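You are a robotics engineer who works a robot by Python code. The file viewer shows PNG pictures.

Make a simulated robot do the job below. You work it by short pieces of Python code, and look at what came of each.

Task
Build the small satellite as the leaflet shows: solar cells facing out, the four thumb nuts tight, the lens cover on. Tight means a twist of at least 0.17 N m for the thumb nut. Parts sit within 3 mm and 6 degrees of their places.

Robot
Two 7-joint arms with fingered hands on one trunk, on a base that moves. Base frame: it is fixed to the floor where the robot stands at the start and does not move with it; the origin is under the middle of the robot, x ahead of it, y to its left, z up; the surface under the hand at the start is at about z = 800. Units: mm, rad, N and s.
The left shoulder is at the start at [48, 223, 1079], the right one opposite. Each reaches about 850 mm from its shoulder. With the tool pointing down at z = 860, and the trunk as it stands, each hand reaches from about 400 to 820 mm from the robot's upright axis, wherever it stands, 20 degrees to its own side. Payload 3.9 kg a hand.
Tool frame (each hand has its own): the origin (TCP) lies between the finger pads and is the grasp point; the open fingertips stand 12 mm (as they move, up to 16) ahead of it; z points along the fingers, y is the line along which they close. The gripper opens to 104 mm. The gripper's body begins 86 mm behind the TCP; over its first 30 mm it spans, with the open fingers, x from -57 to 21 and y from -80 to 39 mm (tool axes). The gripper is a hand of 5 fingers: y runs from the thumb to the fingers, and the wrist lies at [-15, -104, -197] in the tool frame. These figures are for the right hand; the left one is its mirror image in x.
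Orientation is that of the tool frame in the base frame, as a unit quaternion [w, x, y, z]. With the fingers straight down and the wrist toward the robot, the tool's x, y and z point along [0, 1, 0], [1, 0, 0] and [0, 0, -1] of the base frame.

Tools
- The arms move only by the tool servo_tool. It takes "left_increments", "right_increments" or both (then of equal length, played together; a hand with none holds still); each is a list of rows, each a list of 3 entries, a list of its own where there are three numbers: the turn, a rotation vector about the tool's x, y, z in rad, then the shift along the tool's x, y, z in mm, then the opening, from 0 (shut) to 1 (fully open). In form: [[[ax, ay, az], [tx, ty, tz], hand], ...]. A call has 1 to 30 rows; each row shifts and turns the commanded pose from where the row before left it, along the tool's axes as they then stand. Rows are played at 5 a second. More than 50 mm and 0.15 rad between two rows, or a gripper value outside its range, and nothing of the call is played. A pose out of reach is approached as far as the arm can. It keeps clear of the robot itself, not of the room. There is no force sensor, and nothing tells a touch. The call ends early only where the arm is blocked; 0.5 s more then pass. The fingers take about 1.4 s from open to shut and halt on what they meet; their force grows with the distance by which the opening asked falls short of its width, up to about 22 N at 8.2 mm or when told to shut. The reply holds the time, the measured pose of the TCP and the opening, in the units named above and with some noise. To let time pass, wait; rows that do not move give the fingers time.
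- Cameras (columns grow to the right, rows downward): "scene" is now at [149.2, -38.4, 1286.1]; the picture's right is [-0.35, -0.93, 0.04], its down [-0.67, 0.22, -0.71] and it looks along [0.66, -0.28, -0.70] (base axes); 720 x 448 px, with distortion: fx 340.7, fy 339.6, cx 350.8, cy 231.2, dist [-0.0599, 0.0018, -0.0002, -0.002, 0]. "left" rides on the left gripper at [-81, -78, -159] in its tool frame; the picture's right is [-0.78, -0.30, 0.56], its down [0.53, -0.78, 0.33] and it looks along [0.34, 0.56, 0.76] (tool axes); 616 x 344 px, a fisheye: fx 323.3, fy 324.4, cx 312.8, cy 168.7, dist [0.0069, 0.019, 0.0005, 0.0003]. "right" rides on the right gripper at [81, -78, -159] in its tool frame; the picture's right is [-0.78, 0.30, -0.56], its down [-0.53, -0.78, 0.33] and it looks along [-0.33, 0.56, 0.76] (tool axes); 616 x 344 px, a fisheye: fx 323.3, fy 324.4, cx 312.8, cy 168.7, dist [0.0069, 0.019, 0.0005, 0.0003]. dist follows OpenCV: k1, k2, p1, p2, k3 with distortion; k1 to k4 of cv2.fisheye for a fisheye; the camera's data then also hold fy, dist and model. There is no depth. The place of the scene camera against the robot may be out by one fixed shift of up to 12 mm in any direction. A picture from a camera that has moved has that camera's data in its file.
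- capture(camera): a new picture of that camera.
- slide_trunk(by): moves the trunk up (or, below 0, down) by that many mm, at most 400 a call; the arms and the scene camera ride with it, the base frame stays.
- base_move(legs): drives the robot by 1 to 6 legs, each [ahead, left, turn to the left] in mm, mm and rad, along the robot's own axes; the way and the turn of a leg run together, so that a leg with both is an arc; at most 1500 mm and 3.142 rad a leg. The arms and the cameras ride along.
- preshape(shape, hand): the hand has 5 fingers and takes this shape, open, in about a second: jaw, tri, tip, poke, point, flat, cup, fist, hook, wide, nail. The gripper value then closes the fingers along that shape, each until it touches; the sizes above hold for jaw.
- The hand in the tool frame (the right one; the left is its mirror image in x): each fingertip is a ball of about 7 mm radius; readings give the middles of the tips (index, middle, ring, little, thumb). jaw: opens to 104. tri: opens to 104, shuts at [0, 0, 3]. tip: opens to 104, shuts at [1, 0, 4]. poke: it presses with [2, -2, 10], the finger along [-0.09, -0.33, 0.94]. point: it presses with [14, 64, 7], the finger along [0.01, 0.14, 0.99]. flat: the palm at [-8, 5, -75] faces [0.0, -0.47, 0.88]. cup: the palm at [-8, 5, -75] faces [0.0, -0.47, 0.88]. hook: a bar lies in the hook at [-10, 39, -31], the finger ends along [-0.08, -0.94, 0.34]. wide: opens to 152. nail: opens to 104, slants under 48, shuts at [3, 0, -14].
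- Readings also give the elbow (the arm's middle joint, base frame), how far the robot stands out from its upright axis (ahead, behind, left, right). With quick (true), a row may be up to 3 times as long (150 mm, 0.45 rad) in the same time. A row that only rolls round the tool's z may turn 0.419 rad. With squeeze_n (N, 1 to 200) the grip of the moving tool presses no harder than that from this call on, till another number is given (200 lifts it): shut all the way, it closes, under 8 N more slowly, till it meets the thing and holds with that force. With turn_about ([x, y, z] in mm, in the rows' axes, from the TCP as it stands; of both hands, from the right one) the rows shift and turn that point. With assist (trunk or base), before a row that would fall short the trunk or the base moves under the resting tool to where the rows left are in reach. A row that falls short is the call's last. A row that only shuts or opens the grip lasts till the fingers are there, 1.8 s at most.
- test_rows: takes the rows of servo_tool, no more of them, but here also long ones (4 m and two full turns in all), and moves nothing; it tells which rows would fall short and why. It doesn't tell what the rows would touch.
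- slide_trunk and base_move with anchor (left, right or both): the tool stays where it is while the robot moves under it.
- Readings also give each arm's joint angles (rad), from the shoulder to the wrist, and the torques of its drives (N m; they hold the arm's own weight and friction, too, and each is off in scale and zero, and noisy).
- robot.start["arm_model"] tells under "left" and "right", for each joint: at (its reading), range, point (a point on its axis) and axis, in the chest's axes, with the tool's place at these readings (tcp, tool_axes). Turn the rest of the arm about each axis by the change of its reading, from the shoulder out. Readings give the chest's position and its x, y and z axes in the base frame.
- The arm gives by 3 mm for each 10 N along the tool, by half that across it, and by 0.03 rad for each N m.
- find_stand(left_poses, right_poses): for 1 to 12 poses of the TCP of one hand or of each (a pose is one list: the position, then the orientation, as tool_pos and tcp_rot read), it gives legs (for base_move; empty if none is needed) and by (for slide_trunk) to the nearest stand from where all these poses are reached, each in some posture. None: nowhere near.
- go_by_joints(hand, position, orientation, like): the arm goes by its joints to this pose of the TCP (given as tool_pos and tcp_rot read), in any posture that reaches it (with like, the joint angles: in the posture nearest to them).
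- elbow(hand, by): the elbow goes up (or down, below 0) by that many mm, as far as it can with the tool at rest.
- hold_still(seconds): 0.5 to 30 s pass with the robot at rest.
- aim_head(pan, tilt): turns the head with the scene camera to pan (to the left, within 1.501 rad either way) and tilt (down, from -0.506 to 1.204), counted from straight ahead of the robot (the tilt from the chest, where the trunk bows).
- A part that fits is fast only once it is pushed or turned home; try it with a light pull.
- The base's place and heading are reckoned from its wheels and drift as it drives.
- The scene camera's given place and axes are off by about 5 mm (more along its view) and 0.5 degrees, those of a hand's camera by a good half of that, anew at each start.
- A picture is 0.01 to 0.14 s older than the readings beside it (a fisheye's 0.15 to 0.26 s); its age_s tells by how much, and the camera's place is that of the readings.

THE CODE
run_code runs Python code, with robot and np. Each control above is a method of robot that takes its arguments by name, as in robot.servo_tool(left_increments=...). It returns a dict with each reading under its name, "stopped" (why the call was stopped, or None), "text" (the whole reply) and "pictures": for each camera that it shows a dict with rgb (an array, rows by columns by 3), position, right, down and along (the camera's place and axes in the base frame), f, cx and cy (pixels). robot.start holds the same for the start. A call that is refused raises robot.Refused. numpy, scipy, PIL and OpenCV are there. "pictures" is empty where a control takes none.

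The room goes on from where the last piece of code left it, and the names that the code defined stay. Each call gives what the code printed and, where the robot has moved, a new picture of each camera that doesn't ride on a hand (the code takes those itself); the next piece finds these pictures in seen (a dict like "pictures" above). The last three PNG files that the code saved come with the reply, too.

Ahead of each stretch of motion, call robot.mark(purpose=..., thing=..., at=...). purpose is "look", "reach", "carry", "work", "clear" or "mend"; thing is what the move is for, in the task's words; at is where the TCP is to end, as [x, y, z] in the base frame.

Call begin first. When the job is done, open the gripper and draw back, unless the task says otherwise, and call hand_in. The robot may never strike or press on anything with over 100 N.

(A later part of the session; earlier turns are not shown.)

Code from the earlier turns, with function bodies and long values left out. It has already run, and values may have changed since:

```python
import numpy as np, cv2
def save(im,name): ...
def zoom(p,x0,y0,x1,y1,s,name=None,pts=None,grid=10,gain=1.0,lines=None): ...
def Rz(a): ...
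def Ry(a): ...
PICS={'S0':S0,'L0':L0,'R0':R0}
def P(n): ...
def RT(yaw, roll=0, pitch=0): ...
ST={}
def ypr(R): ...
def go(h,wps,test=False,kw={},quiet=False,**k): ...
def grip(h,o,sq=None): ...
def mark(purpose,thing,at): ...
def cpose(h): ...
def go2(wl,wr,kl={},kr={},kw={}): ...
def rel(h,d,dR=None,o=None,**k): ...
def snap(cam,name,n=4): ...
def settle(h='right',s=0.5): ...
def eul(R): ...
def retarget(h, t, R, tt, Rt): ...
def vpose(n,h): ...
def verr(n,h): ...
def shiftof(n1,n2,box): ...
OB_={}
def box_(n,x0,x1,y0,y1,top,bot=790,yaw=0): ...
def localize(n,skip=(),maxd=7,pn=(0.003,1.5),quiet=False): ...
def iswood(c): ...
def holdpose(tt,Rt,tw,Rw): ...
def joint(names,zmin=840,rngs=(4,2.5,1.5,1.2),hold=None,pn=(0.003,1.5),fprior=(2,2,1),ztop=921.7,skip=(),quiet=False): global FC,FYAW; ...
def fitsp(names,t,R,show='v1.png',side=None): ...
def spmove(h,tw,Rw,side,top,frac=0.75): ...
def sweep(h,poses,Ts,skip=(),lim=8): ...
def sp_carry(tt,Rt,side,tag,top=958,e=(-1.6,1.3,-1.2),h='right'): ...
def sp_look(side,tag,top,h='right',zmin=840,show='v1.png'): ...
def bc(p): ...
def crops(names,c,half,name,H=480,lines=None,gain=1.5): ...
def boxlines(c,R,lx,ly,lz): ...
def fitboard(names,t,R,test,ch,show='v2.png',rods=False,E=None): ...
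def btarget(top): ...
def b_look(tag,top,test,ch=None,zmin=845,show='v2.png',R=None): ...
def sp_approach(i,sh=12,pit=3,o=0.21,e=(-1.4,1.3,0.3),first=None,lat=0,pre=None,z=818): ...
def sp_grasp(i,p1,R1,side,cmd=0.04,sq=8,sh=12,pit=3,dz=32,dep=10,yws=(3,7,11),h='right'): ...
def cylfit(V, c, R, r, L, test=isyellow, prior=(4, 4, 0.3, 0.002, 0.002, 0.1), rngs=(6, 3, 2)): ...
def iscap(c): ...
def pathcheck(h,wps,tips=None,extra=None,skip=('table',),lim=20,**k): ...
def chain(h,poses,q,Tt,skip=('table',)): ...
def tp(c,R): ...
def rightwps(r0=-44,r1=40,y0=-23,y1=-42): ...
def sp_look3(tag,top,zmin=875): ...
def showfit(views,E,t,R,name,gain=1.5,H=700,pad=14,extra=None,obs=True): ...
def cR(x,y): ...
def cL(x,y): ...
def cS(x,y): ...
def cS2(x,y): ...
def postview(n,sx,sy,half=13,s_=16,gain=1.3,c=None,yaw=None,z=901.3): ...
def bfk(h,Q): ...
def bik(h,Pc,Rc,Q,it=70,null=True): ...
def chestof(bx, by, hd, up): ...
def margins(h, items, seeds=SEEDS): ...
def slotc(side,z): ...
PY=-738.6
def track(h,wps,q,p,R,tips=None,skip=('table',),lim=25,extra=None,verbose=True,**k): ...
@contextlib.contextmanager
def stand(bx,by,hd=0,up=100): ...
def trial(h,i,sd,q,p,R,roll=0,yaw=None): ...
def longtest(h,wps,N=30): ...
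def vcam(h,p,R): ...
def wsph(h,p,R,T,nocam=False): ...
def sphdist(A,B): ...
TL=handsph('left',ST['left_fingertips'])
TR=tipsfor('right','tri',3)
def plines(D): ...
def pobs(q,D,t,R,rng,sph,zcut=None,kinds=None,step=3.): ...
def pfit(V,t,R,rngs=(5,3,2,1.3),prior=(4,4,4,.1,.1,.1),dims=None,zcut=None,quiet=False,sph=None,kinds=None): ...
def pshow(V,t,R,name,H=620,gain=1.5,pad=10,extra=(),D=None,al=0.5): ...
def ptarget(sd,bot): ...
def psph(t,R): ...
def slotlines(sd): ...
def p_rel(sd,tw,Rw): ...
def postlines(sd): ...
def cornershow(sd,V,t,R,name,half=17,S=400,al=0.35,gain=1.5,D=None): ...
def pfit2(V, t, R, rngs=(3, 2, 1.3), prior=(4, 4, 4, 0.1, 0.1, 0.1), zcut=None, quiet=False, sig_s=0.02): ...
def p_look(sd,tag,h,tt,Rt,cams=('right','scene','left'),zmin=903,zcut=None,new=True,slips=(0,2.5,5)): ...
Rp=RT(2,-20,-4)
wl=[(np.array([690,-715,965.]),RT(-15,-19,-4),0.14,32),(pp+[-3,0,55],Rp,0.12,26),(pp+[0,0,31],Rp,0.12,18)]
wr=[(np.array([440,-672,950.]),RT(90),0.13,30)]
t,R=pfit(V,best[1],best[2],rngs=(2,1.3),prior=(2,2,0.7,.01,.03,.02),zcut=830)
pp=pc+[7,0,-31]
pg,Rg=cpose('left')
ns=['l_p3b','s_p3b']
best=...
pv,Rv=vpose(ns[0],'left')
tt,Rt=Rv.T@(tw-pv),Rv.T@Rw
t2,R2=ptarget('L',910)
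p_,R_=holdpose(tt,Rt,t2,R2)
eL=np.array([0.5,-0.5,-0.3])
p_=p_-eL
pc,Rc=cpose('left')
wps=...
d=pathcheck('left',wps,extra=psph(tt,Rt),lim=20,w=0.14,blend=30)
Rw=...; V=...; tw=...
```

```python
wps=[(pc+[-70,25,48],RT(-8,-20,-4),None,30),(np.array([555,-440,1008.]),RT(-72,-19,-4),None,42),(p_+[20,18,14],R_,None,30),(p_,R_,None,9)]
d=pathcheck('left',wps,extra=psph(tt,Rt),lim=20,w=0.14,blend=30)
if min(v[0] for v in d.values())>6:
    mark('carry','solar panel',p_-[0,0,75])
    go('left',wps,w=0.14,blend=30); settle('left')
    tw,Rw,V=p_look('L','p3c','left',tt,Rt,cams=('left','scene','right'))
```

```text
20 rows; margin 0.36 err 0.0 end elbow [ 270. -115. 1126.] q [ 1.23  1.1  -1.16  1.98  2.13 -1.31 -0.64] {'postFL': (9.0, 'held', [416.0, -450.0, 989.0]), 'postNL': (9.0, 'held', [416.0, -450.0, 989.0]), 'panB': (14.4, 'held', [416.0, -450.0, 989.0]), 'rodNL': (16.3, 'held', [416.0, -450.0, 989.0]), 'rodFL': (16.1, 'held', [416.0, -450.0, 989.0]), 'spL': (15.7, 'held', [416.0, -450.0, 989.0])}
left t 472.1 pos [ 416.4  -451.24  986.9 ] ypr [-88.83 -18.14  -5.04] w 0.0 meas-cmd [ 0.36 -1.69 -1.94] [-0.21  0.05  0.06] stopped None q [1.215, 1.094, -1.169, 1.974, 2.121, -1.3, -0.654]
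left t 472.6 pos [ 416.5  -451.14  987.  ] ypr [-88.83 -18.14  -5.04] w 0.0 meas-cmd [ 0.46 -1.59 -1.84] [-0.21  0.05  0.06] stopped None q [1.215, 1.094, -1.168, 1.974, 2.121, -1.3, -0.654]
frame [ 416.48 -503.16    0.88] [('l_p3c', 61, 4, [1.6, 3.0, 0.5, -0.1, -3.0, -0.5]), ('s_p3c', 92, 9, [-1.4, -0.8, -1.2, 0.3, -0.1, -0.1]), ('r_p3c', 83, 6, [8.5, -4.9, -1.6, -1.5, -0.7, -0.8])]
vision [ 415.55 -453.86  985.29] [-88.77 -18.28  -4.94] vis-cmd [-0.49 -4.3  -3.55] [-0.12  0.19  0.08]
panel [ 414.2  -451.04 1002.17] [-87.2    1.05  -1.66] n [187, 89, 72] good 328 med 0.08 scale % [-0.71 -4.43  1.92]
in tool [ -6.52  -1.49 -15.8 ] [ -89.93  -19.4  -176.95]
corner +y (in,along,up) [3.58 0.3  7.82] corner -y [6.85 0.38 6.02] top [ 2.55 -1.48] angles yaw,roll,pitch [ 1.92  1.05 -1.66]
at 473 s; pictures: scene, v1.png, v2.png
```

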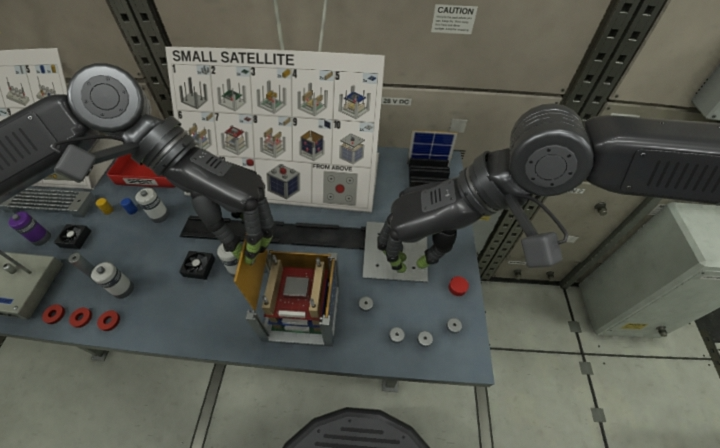

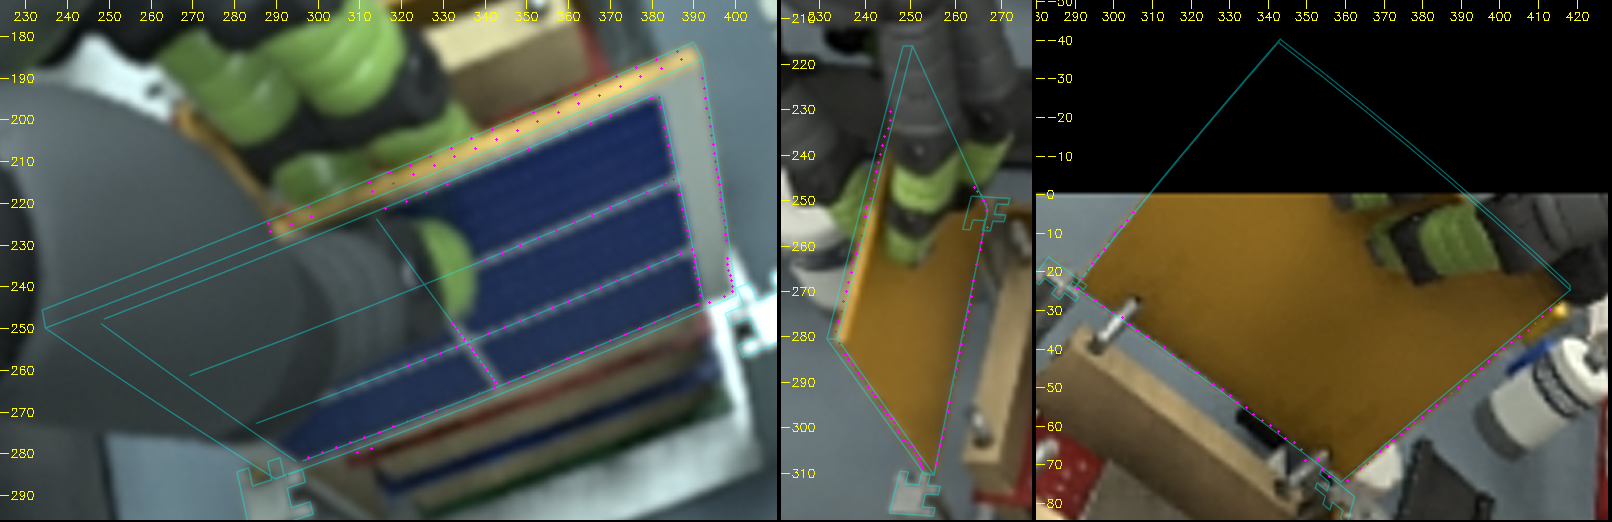

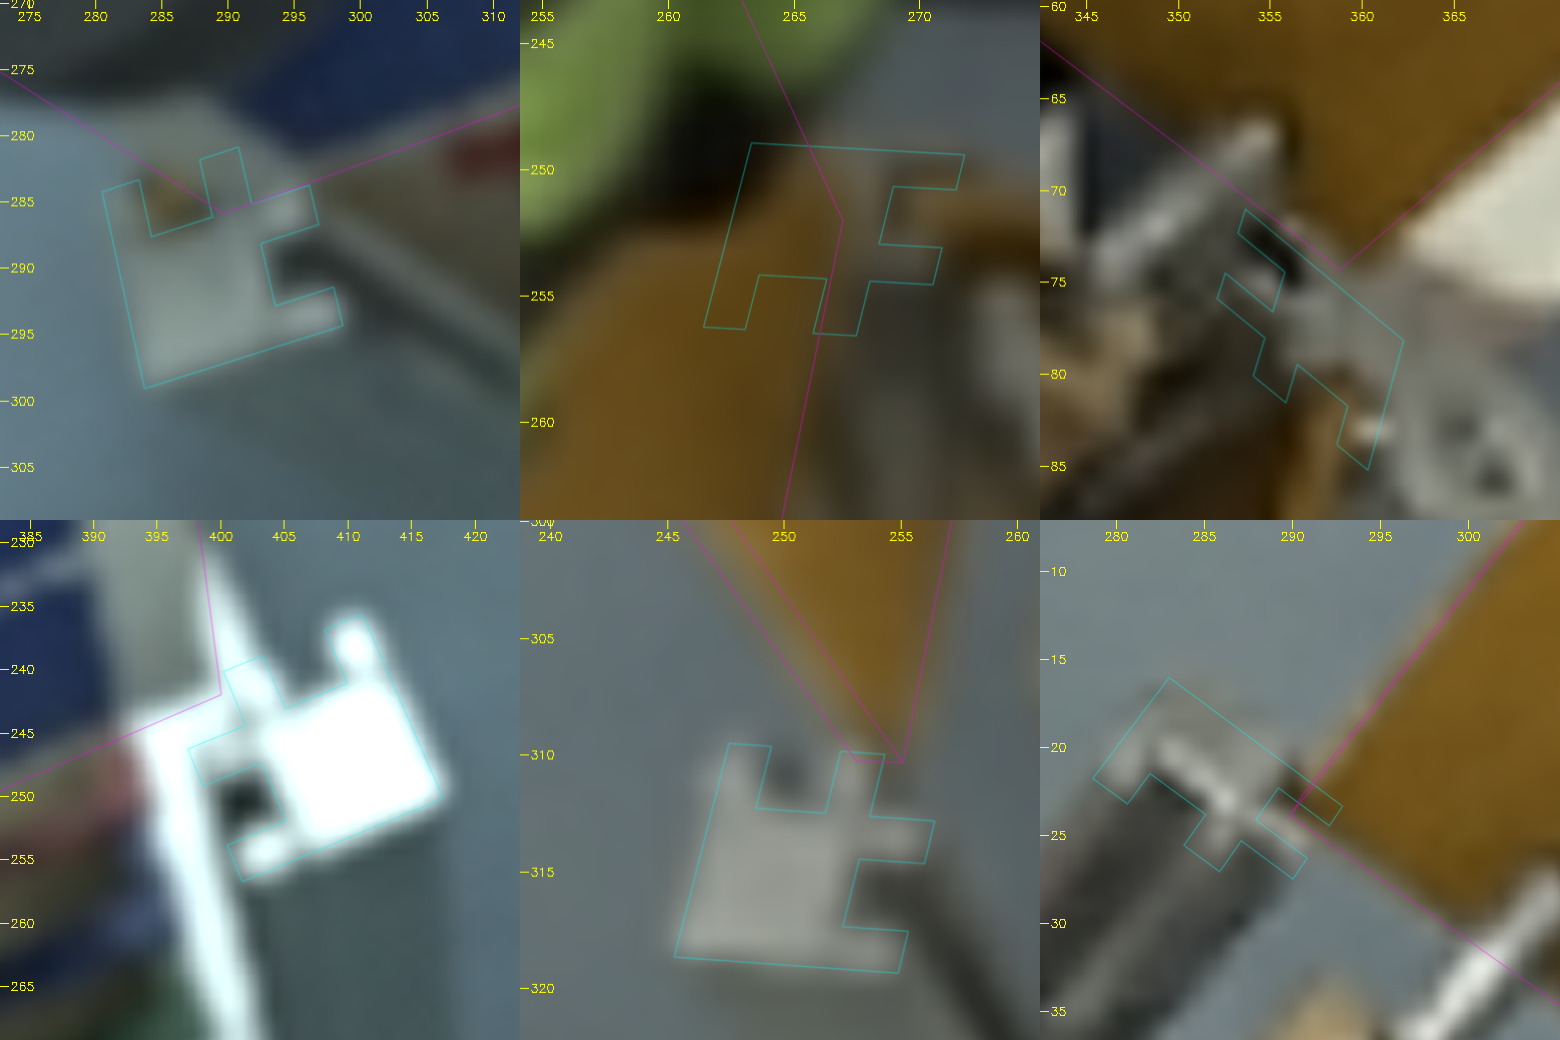

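```python
pv,Rv=vpose('l_p3c','left'); tt,Rt=Rv.T@(tw-pv),Rv.T@Rw
t2,R2=ptarget('L',905.3); pn,Rn=retarget('left',tw,Rw,t2,R2); pc,Rc=cpose('left'); print(pn-pc,ypr(Rn))
pn=pn+[0,-0.4,0]
go('left',[(pn,Rn,None,3)],w=0.03); settle('left'); print(ST['left_fingertips'])
tw,Rw,V=p_look('L','p3d','left',tt,Rt,cams=('left','scene','right'),slips=(0,2))
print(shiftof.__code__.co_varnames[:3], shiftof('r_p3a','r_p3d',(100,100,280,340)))
```

```text
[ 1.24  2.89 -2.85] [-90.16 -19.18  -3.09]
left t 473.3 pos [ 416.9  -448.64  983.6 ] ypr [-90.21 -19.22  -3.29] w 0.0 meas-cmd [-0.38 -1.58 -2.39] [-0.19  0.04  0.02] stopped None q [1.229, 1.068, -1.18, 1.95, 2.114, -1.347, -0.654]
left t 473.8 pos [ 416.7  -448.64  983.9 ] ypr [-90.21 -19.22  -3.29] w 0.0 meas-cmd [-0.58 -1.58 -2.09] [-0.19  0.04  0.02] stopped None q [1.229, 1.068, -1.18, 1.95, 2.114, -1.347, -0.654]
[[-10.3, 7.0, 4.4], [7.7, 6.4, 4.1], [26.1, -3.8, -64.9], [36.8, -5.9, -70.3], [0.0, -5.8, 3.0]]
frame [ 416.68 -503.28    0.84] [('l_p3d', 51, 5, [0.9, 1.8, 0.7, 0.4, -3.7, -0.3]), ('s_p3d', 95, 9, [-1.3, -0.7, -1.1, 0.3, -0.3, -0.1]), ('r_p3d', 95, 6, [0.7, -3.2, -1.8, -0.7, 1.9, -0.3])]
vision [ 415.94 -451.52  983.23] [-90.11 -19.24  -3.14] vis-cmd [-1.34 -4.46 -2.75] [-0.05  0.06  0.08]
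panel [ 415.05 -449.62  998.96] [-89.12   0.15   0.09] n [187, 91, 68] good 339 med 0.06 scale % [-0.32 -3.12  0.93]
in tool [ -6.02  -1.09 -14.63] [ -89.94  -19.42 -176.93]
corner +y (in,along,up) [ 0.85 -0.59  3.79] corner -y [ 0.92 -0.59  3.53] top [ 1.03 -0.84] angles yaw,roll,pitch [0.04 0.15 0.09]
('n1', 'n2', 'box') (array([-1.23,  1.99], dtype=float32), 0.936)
at 474 s; pictures: scene, v1.png, v2.png
```

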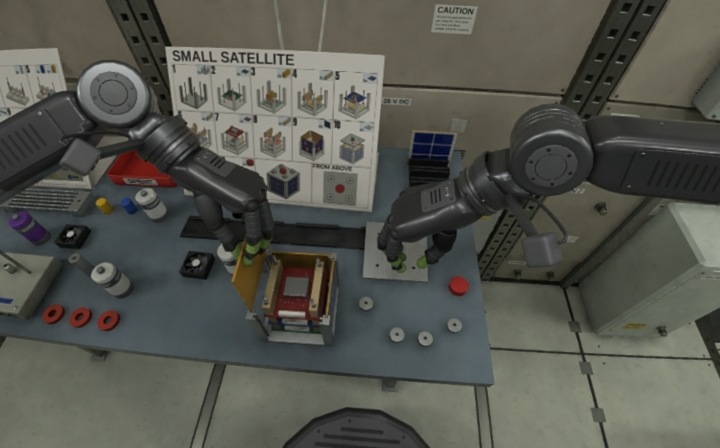

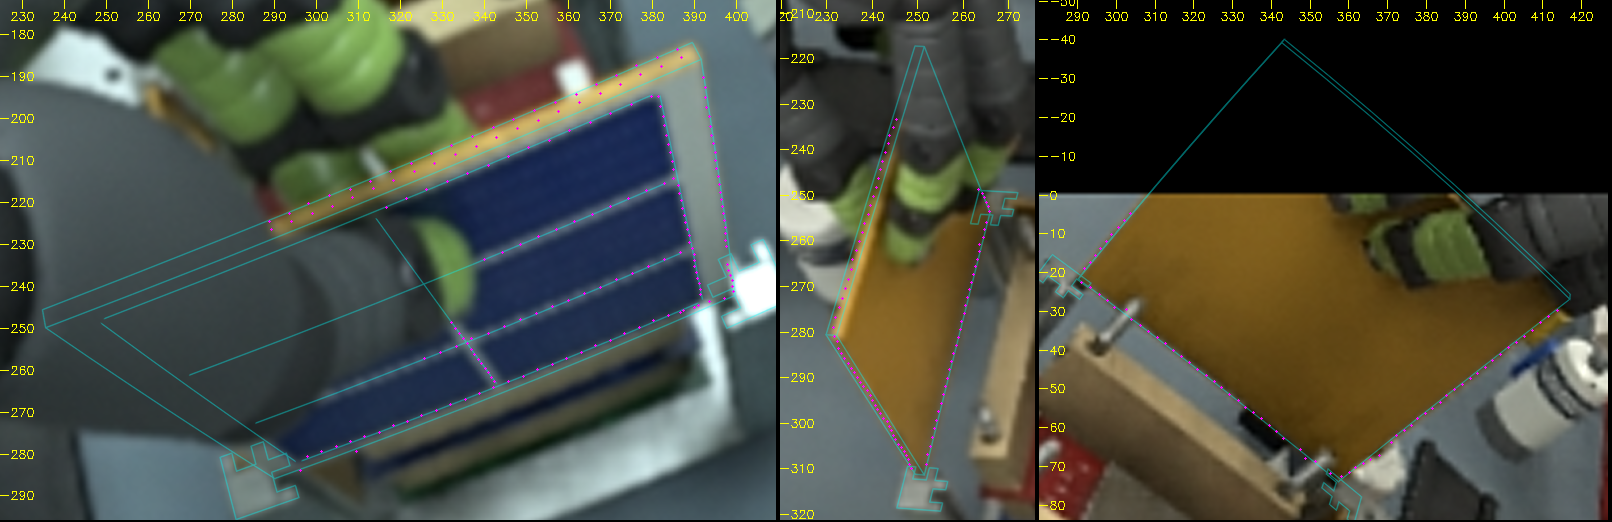

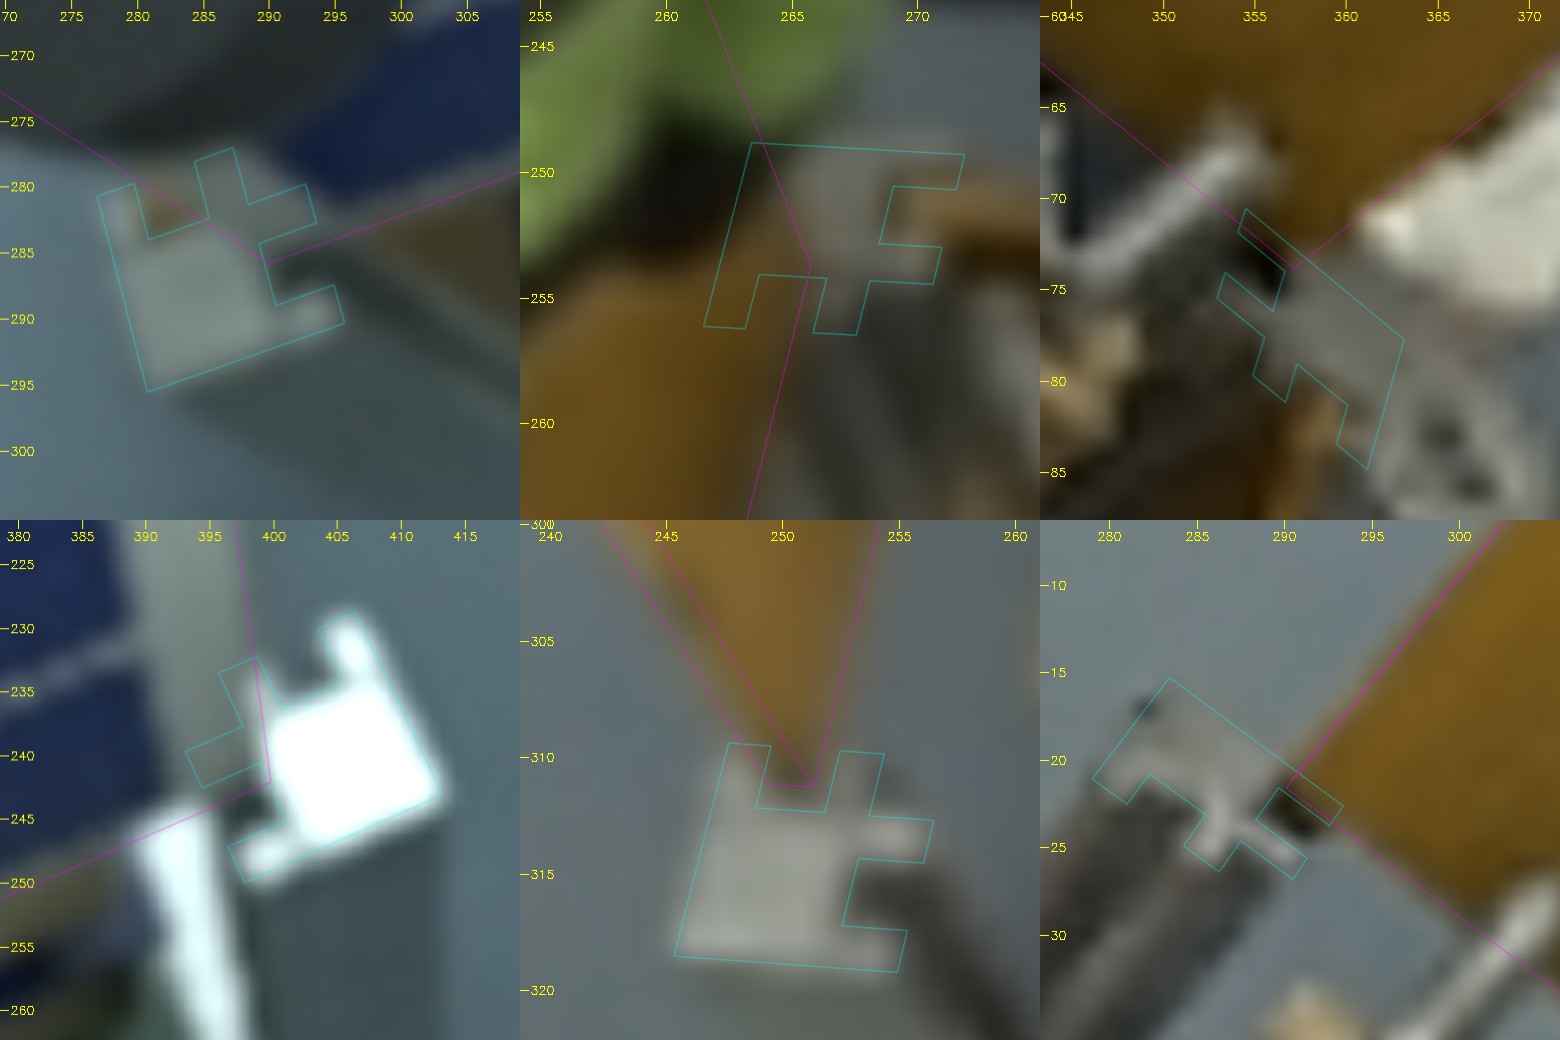

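```python
pv,Rv=vpose('l_p3d','left'); tt,Rt=Rv.T@(tw-pv),Rv.T@Rw
rel('left',(0.5,0.75,-2.0),v=1.5); print(ST['left_fingertips'])
tw,Rw,V=p_look('L','p3e','left',tt,Rt,cams=('left','scene','right'),slips=(0,))
```

```text
left t 474.8 pos [ 417.7  -447.04  981.4 ] ypr [-90.21 -19.22  -3.29] w 0.0 meas-cmd [-0.08 -0.73 -2.59] [-0.19  0.04  0.02] stopped None q [1.222, 1.066, -1.182, 1.944, 2.112, -1.346, -0.661]
[[-10.3, 7.0, 4.4], [7.7, 6.4, 4.1], [26.1, -3.8, -64.9], [36.8, -5.9, -70.3], [-0.4, -5.8, 3.1]]
frame [ 416.76 -503.19    0.82] [('l_p3e', 53, 5, [0.9, -0.1, 0.0, -0.2, -2.9, -0.4]), ('s_p3e', 98, 9, [-1.3, -0.7, -1.3, 0.4, -0.3, 0.0]), ('r_p3e', 87, 6, [2.4, -2.4, -2.3, -0.8, 1.2, -0.2])]
vision [ 416.77 -451.19  980.24] [-90.15 -19.29  -3.23] vis-cmd [-1.   -4.88 -3.75] [-0.13  0.1   0.06]
panel [ 415.76 -449.14  996.73] [-89.     0.11   0.14] n [182, 91, 70] good 330 med 0.07 scale % [-0.57 -3.21  2.08]
in tool [ -6.41  -1.18 -15.32] [ -90.08  -19.43 -176.84]
corner +y (in,along,up) [ 0.25 -0.04  1.53] corner -y [ 0.57 -0.04  1.34] top [ 0.64 -0.23] angles yaw,roll,pitch [0.19 0.11 0.14]
at 475 s; pictures: scene, v1.png, v2.png
```

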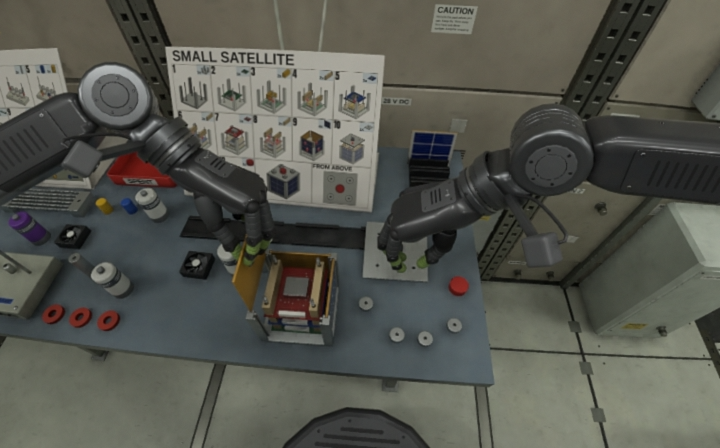

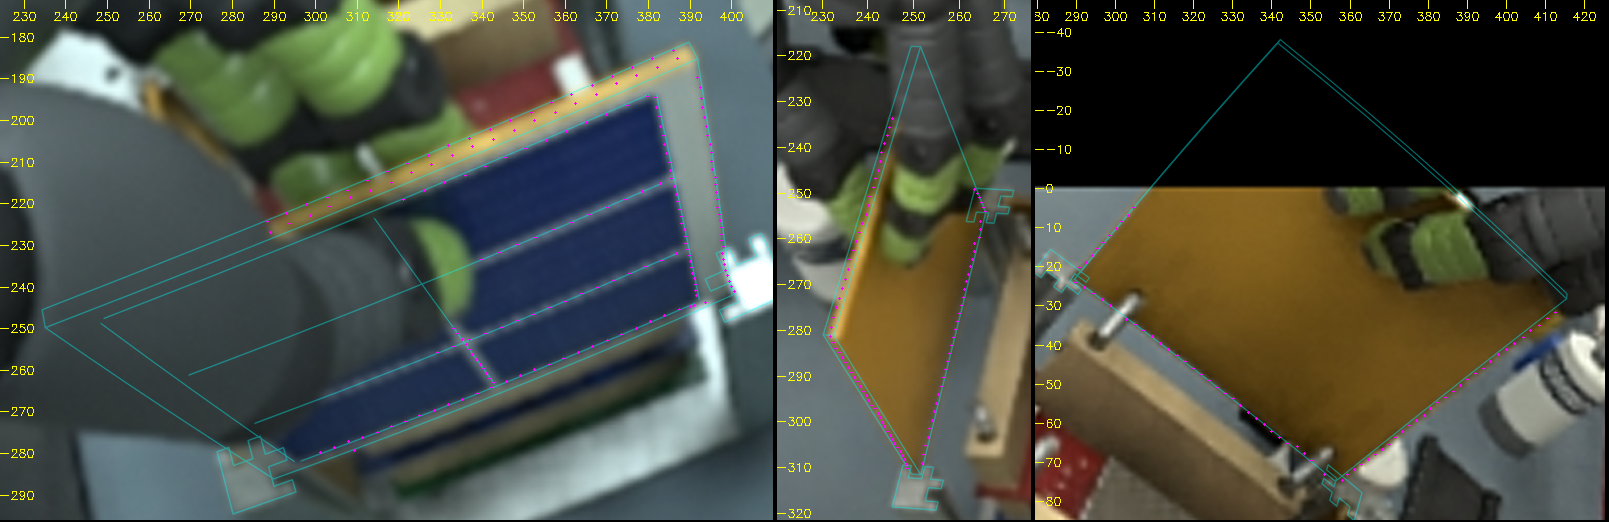

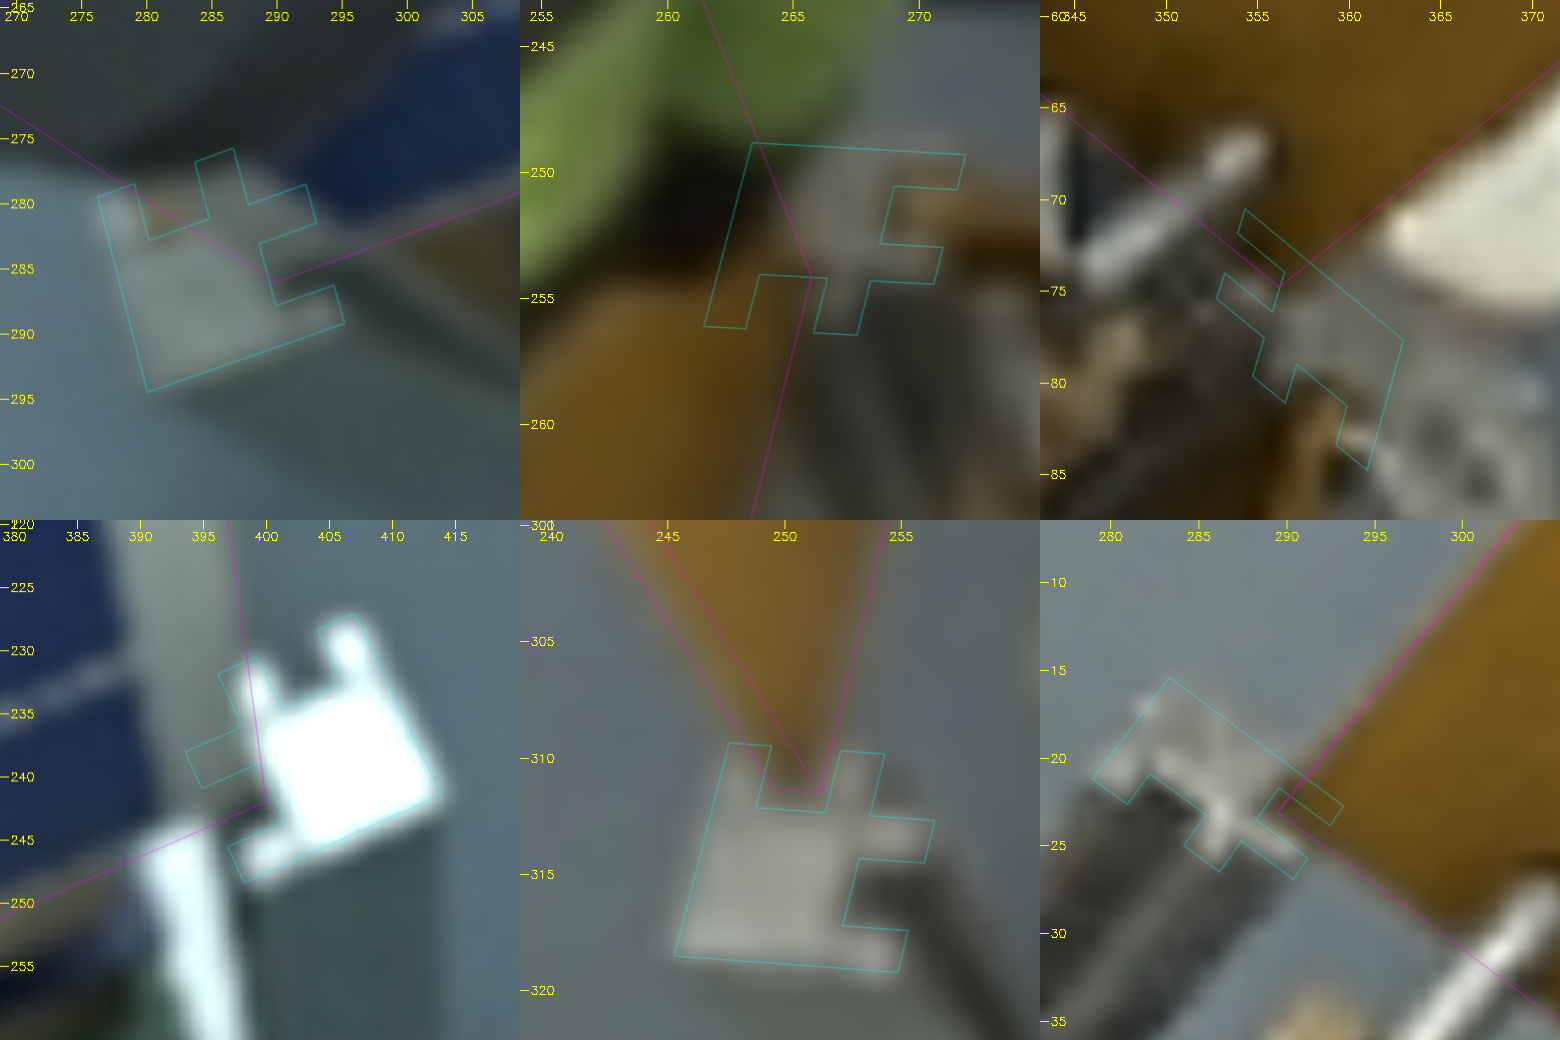

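```python
pv,Rv=vpose('l_p3e','left'); tt,Rt=Rv.T@(tw-pv),Rv.T@Rw
pc,Rc=cpose('left')
go('left',[(pc+[0,0.25,-1],None,None,1.2),(pc+[0,0.3,-9],None,None,3)],blend=0)
tw,Rw,V=p_look('L','p3f','left',tt,Rt,cams=('left','scene','right'),slips=(0,-3))
```

```text
left t 476.3 pos [ 417.8  -447.74  973.  ] ypr [-90.21 -19.22  -3.29] w 0.0 meas-cmd [ 0.02 -1.73 -1.99] [-0.19  0.04  0.02] stopped None q [1.206, 1.065, -1.187, 1.941, 2.1, -1.335, -0.675]
frame [ 416.68 -503.11    0.88] [('l_p3f', 54, 4, [2.0, 5.2, 2.1, 0.7, -2.0, 0.3]), ('s_p3f', 90, 9, [-1.7, -0.5, -1.5, 0.5, 0.1, 0.2]), ('r_p3f', 93, 7, [0.5, -2.6, -2.1, -0.9, 1.7, -0.1])]
vision [ 417.95 -449.96  972.48] [-90.08 -19.5   -3.24] vis-cmd [ 0.18 -3.94 -2.51] [-0.14  0.31  0.13]
panel [ 417.53 -447.93  988.6 ] [-88.72  -0.82   0.02] n [204, 73, 67] good 308 med 0.08 scale % [-0.36 -3.76  0.97]
in tool [ -5.78  -1.17 -15.15] [ -90.34  -18.72 -177.04]
corner +y (in,along,up) [-0.83  0.33 -7.39] corner -y [-0.14  0.35 -5.98] top [-0.46  1.69] angles yaw,roll,pitch [ 0.4  -0.82  0.02]
at 476 s; pictures: scene, v1.png, v2.png
```

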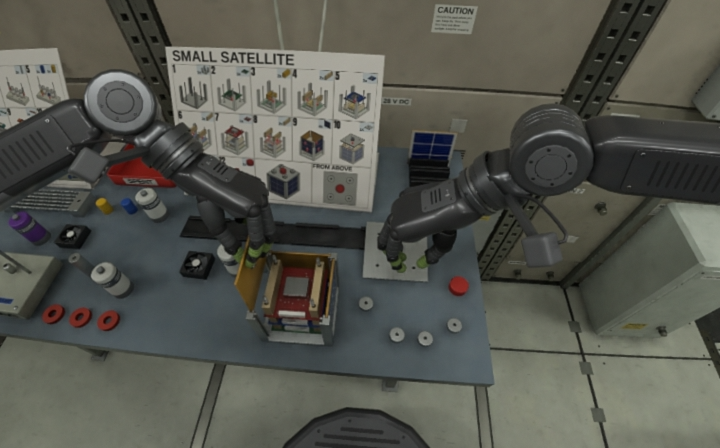

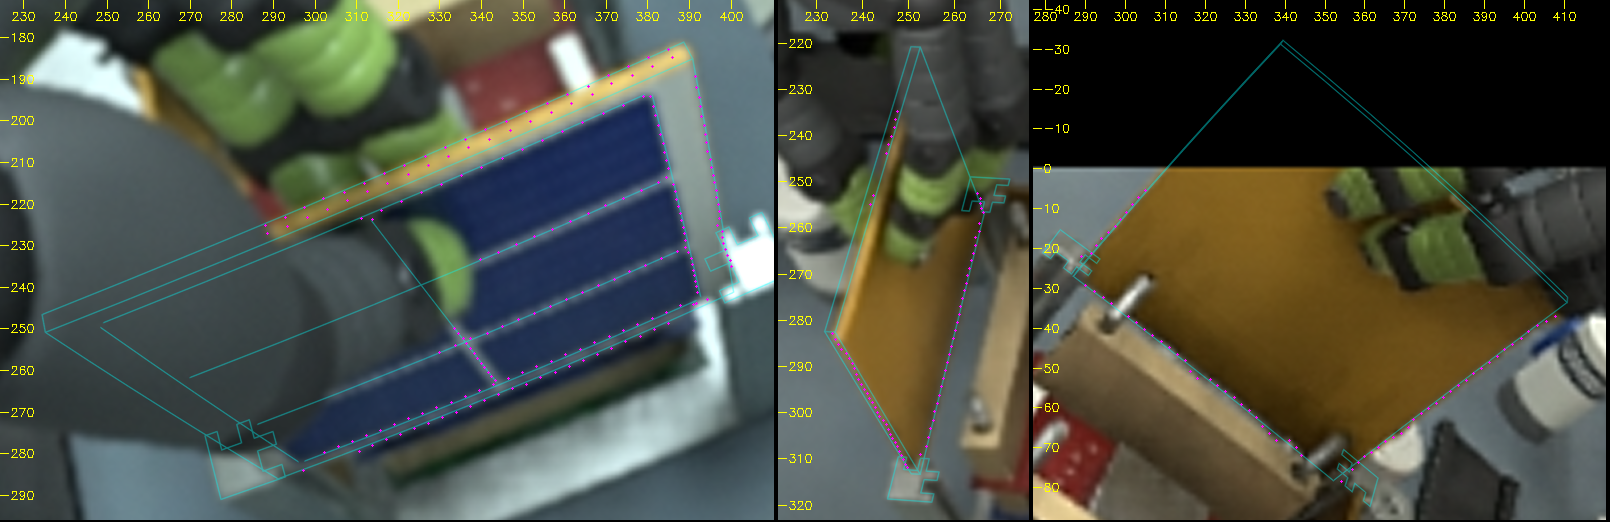

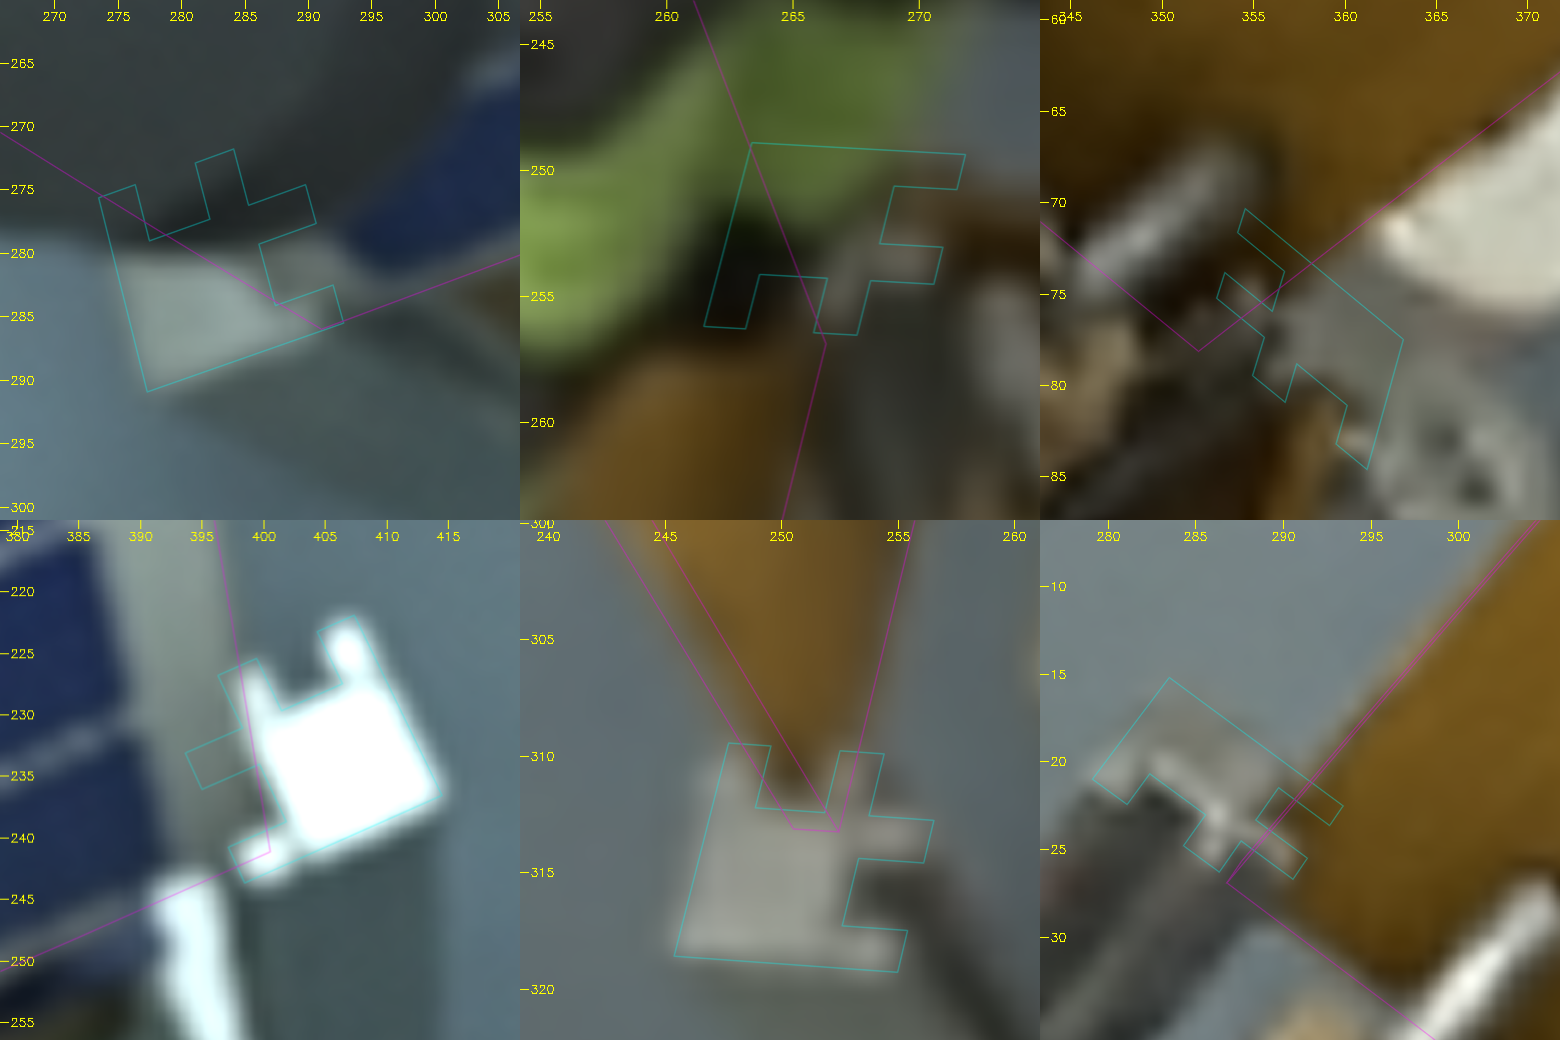

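```python
pc,Rc=cpose('left'); Rn=Ry(-0.6)@Rz(-0.2)@Rc; mark('carry','solar panel',pc+[0,0,-55])
go('left',[(pc+[-1.1,-0.2,-15],Rn,None,7),(pc+[-1.2,-0.2,-55],Rn,None,11)],blend=3)
grip('left',0.13,200)
pc,Rc=cpose('left'); mark('clear','solar panel',pc+[0,40,50])
go('left',[(pc+[0,0,28],None,0.13,20),(pc+[5,40,48],Rz(8)@Rc,0.13,24)],blend=10)
ns=['l_p3h','s_p3h','r_p3h']
for c,n in zip(('left','scene','right'),ns): snap(c,n)
joint(ns,zmin=903); V=[P(n) for n in ns]; verr('l_p3h','left')
t5,R5=pfit(V,*ptarget('L',806),rngs=(4,2.5,1.3),prior=(2,2,5,.02,.02,.02),zcut=860); p_rel('L',t5,R5)
pshow(V,t5,R5,'v1.png',extra=postlines('L'),al=0.3)
c=slotc('L',0); box_('panL',c[0]-49,c[0]+49,c[1]-1.5,c[1]+1.5,900)
```

```text
left t 478.5 pos [ 416.5  -447.74  917.2 ] ypr [-90.19 -18.77  -3.29] w 0.0 meas-cmd [-0.08 -1.53 -2.79] [-0.19  0.18  0.23] stopped None q [1.093, 1.056, -1.222, 1.915, 2.021, -1.257, -0.766]
left t 480.0 pos [ 417.7  -447.34  918.1 ] ypr [-90.33 -18.65  -3.42] w 12.0 meas-cmd [ 1.12 -1.13 -1.89] [-0.32  0.07  0.14] stopped None q [1.094, 1.058, -1.222, 1.915, 2.021, -1.257, -0.764]
[[-9.1, 12.8, 3.7], [8.2, 14.0, 3.3], [25.0, -6.9, -57.0], [36.8, -8.1, -63.4], [-0.6, -14.0, 3.6]]
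left t 481.4 pos [ 420.59 -408.04  965.8 ] ypr [-82.44 -18.58  -3.53] w 12.4 meas-cmd [-0.98 -1.83 -2.19] [-0.42 -0.06  0.07] stopped None q [1.182, 1.211, -1.19, 1.953, 2.126, -1.271, -0.707]
frame [ 416.49 -503.31    0.77] [('l_p3h', 60, 4, [2.9, 3.8, -4.7, 0.2, -3.9, -0.5]), ('s_p3h', 117, 10, [-1.0, -0.4, -1.6, 0.5, -0.3, -0.1]), ('r_p3h', 100, 7, [-0.2, -2.5, -0.9, -0.8, 2.2, 0.3])]
vision [ 419.79 -411.62  965.25] [-82.61 -18.81  -3.25] vis-cmd [-1.79 -5.41 -2.73] [-0.18  0.2  -0.2 ]
panel [ 415.99 -449.79  899.23] [-88.97   0.31   0.32] n [122, 53, 55] good 166 med 0.16 
corner +y (in,along,up) [  0.43   0.74 -95.8 ] corner -y [  0.86   0.74 -96.33] top [1.17 0.23] angles yaw,roll,pitch [0.25 0.31 0.32]
at 481 s; pictures: scene, v1.png
```

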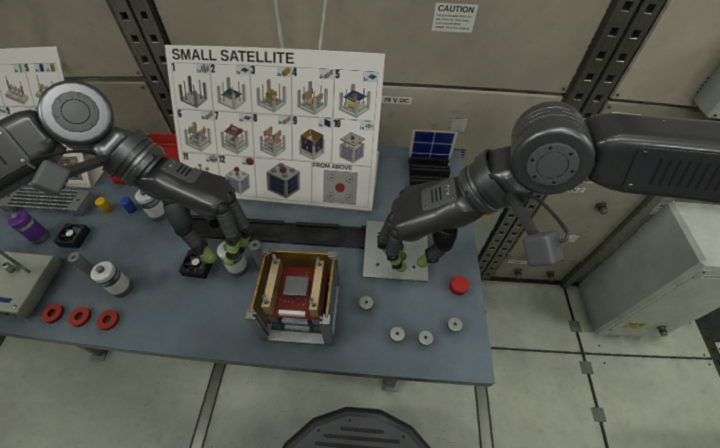

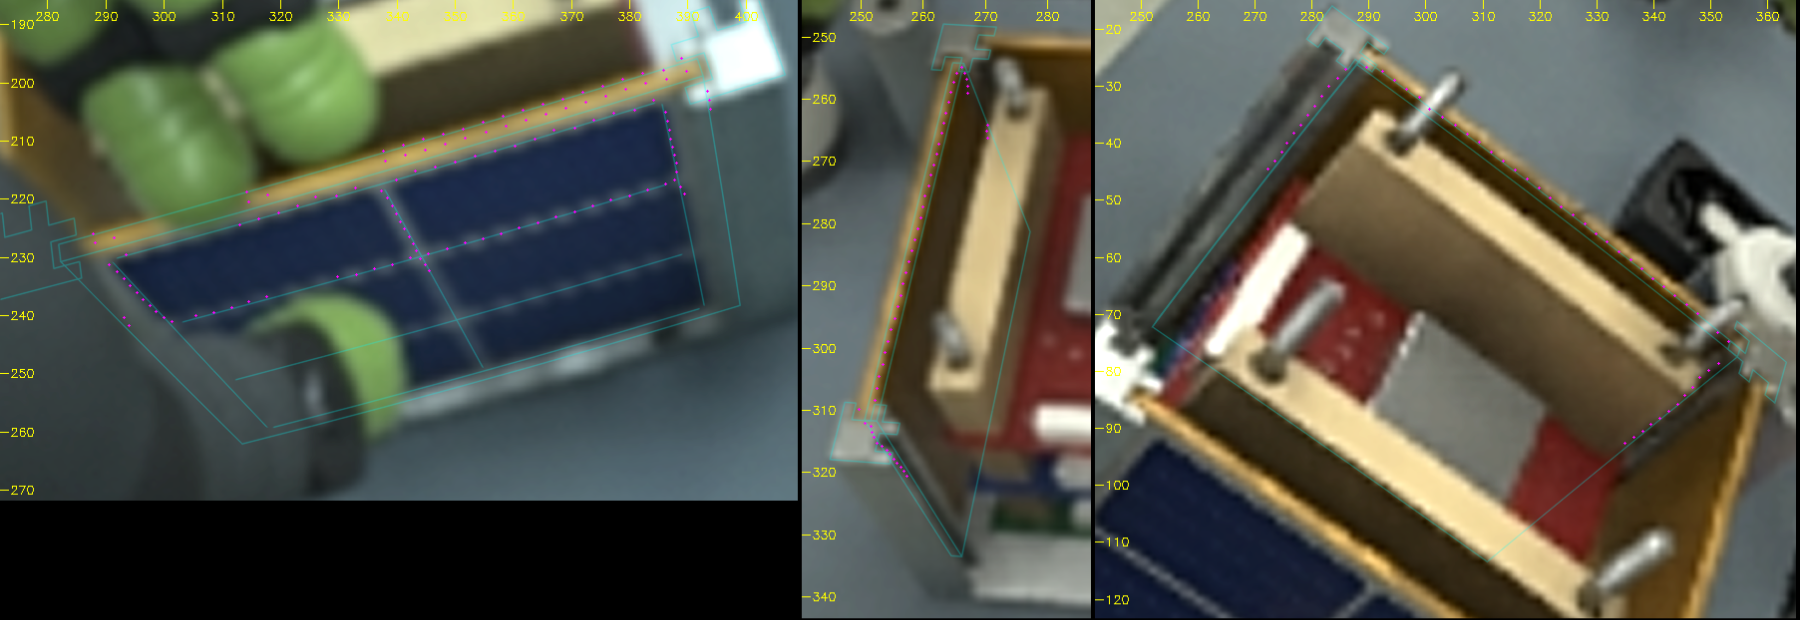

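```python
eR=np.array([0.5,0,-0.8]); pc,Rc=cpose('right'); qR=np.array(ST['right_joint angles'])
for roll in (8,15):
    Rp=RT(-3,roll,-4); pp=np.array([803.5,PY,896.8-15.5])-Rp@[0,0,3.4]-eR
    wr=[(np.array([560,-720,975.]),RT(55,roll/2,-2),0.14,36),(pp+[-25,0,70],RT(5,roll,-4),0.14,36),(pp+[0,0,31],Rp,0.14,18)]
    s_=track('right',wr+[(pp,Rp)],qR,pc,Rc,skip=('table','panel4'),w=0.145,lim=30)
    Rs=RT(-5,roll,-5)
    w2=[(pp+[0,0,40],Rp),(pp+[-70,10,85],Rp),(np.array([420,-670,1000.]),Rs),(slotc('N',1000)+[-12,-40,0],Rs),(slotc('N',990),Rs)]
    s_=track('right',w2,*s_,skip=('table','panel4'),w=0.14,lim=30)
    s_=track('right',[(slotc('N',905),Rs)],*s_,lim=15)
    longtest('right',wr+[(pp,Rp)]+w2+[(slotc('N',905),Rs)])
wl=[(np.array([434,-372,962.]),RT(-62,-15),0.13,20)]
pathcheck('left',wl)
print(sphdist(wsph('left',wl[0][0],wl[0][1],TL),np.vstack([wsph('right',slotc('N',z),Rs,TR) for z in (905,950,990)])))
```

```text
16 rows; margin (0.43, 4) err 0.0 elbow [ 435. -918. 1162.] q [ 1.57  0.29 -1.94  0.92  1.24 -0.66  1.04] {}
18 rows; margin (0.02, 4) err 0.0 elbow [ 419. -755. 1269.] q [ 1.9  -0.21 -1.72  2.15  1.14 -1.74  2.51] {}
4 rows; margin (0.12, 2) err 0.0 elbow [ 422. -732. 1221.] q [ 1.76 -0.28 -1.96  2.1   0.96 -1.67  2.62] {'rodNR': (7.3, 'ring'), 'spR': (9.7, 'middletip'), 'spL': (14.1, 'indextip')}
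every row is in reach
right fingertips at the last pose, as now bent (base frame): [[377.0, -495.0, 904.0], [376.0, -512.0, 901.0], [348.0, -534.0, 955.0], [344.0, -546.0, 960.0], [348.0, -501.0, 901.0]]
16 rows; margin (0.43, 4) err 0.0 elbow [ 431. -932. 1163.] q [ 1.58  0.33 -1.97  0.94  1.35 -0.54  1.03] {}
18 rows; margin (0.01, 4) err 18.1 elbow [ 424. -770. 1265.] q [ 1.88 -0.16 -1.74  2.23  1.04 -1.7   2.61] {}
4 rows; margin (0.16, 2) err 0.0 elbow [ 427. -747. 1215.] q [ 1.75 -0.24 -1.99  2.17  0.84 -1.65  2.73] {'rodNR': (3.5, 'ring'), 'spR': (8.9, 'middletip'), 'spL': (14.1, 'indextip')}
right hand would fall short: row 24 (row 24: joint 4 at its end (1 is at the shoulder); short by 12.0 mm and 0.0 rad; another posture of the arm reaches the last pose; with assist the robot looks for a place from which the rows are in reach)
right fingertips at the last pose, as now bent (base frame): [[377.0, -495.0, 905.0], [375.0, -512.0, 901.0], [347.0, -540.0, 951.0], [343.0, -552.0, 955.0], [347.0, -501.0, 901.0]]
5 rows; margin 0.47 err 0.0 end elbow [ 190.  -79. 1151.] q [ 1.18  1.38 -1.19  2.04  2.   -1.09 -0.48] {}
100.42760885208693
at 481 s; pictures: scene
```

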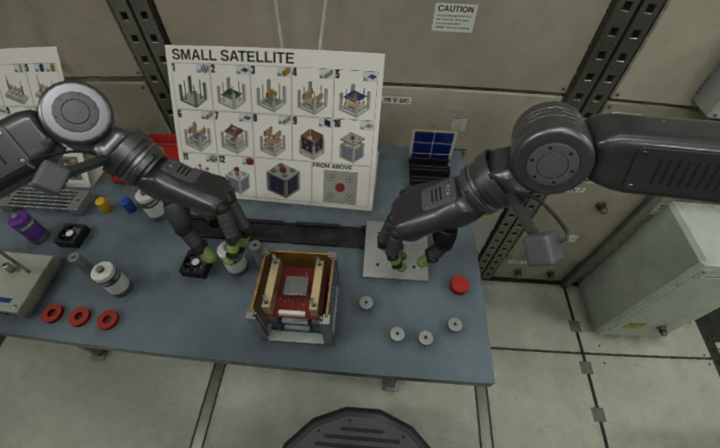

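```python
roll=10; Rp=RT(-3,roll,-4); pp=np.array([803.5,PY,896.8-15.5])-Rp@[0,0,3.4]-eR; Rs=RT(-5,roll,-5)
wr=[(np.array([560,-720,975.]),RT(55,roll/2,-2),0.14,36),(pp+[-25,0,70],RT(5,roll,-4),0.14,36),(pp+[0,0,31],Rp,0.14,18)]
s_=track('right',wr+[(pp,Rp)],qR,pc,Rc,skip=('table','panel4'),w=0.145,lim=30)
w2=[(pp+[0,0,40],Rp),(pp+[-70,25,85],Rp),(np.array([520,-560,1018.]),Rs),(slotc('N',1018)+[5,0,0],Rs),(slotc('N',990),Rs)]
s_=track('right',w2,*s_,skip=('table','panel4'),w=0.14,lim=30,blend=25)
s_=track('right',[(slotc('N',905),Rs)],*s_,lim=15)
longtest('right',wr+[(pp,Rp)]+w2+[(slotc('N',905),Rs)])
```

```text
16 rows; margin (0.43, 4) err 0.0 elbow [ 434. -922. 1162.] q [ 1.57  0.3  -1.95  0.92  1.27 -0.63  1.04] {}
17 rows; margin (0.2, 2) err 0.0 elbow [ 414. -756. 1286.] q [ 1.96 -0.2  -1.75  2.17  1.15 -1.67  2.57] {}
4 rows; margin (0.11, 2) err 0.0 elbow [ 418. -729. 1237.] q [ 1.82 -0.3  -1.99  2.13  0.96 -1.61  2.69] {'rodNR': (6.2, 'ring'), 'spR': (9.4, 'middletip'), 'spL': (14.1, 'indextip')}
every row is in reach
right fingertips at the last pose, as now bent (base frame): [[377.0, -495.0, 904.0], [376.0, -512.0, 901.0], [347.0, -536.0, 954.0], [344.0, -548.0, 959.0], [348.0, -502.0, 901.0]]
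at 481 s; pictures: scene
```

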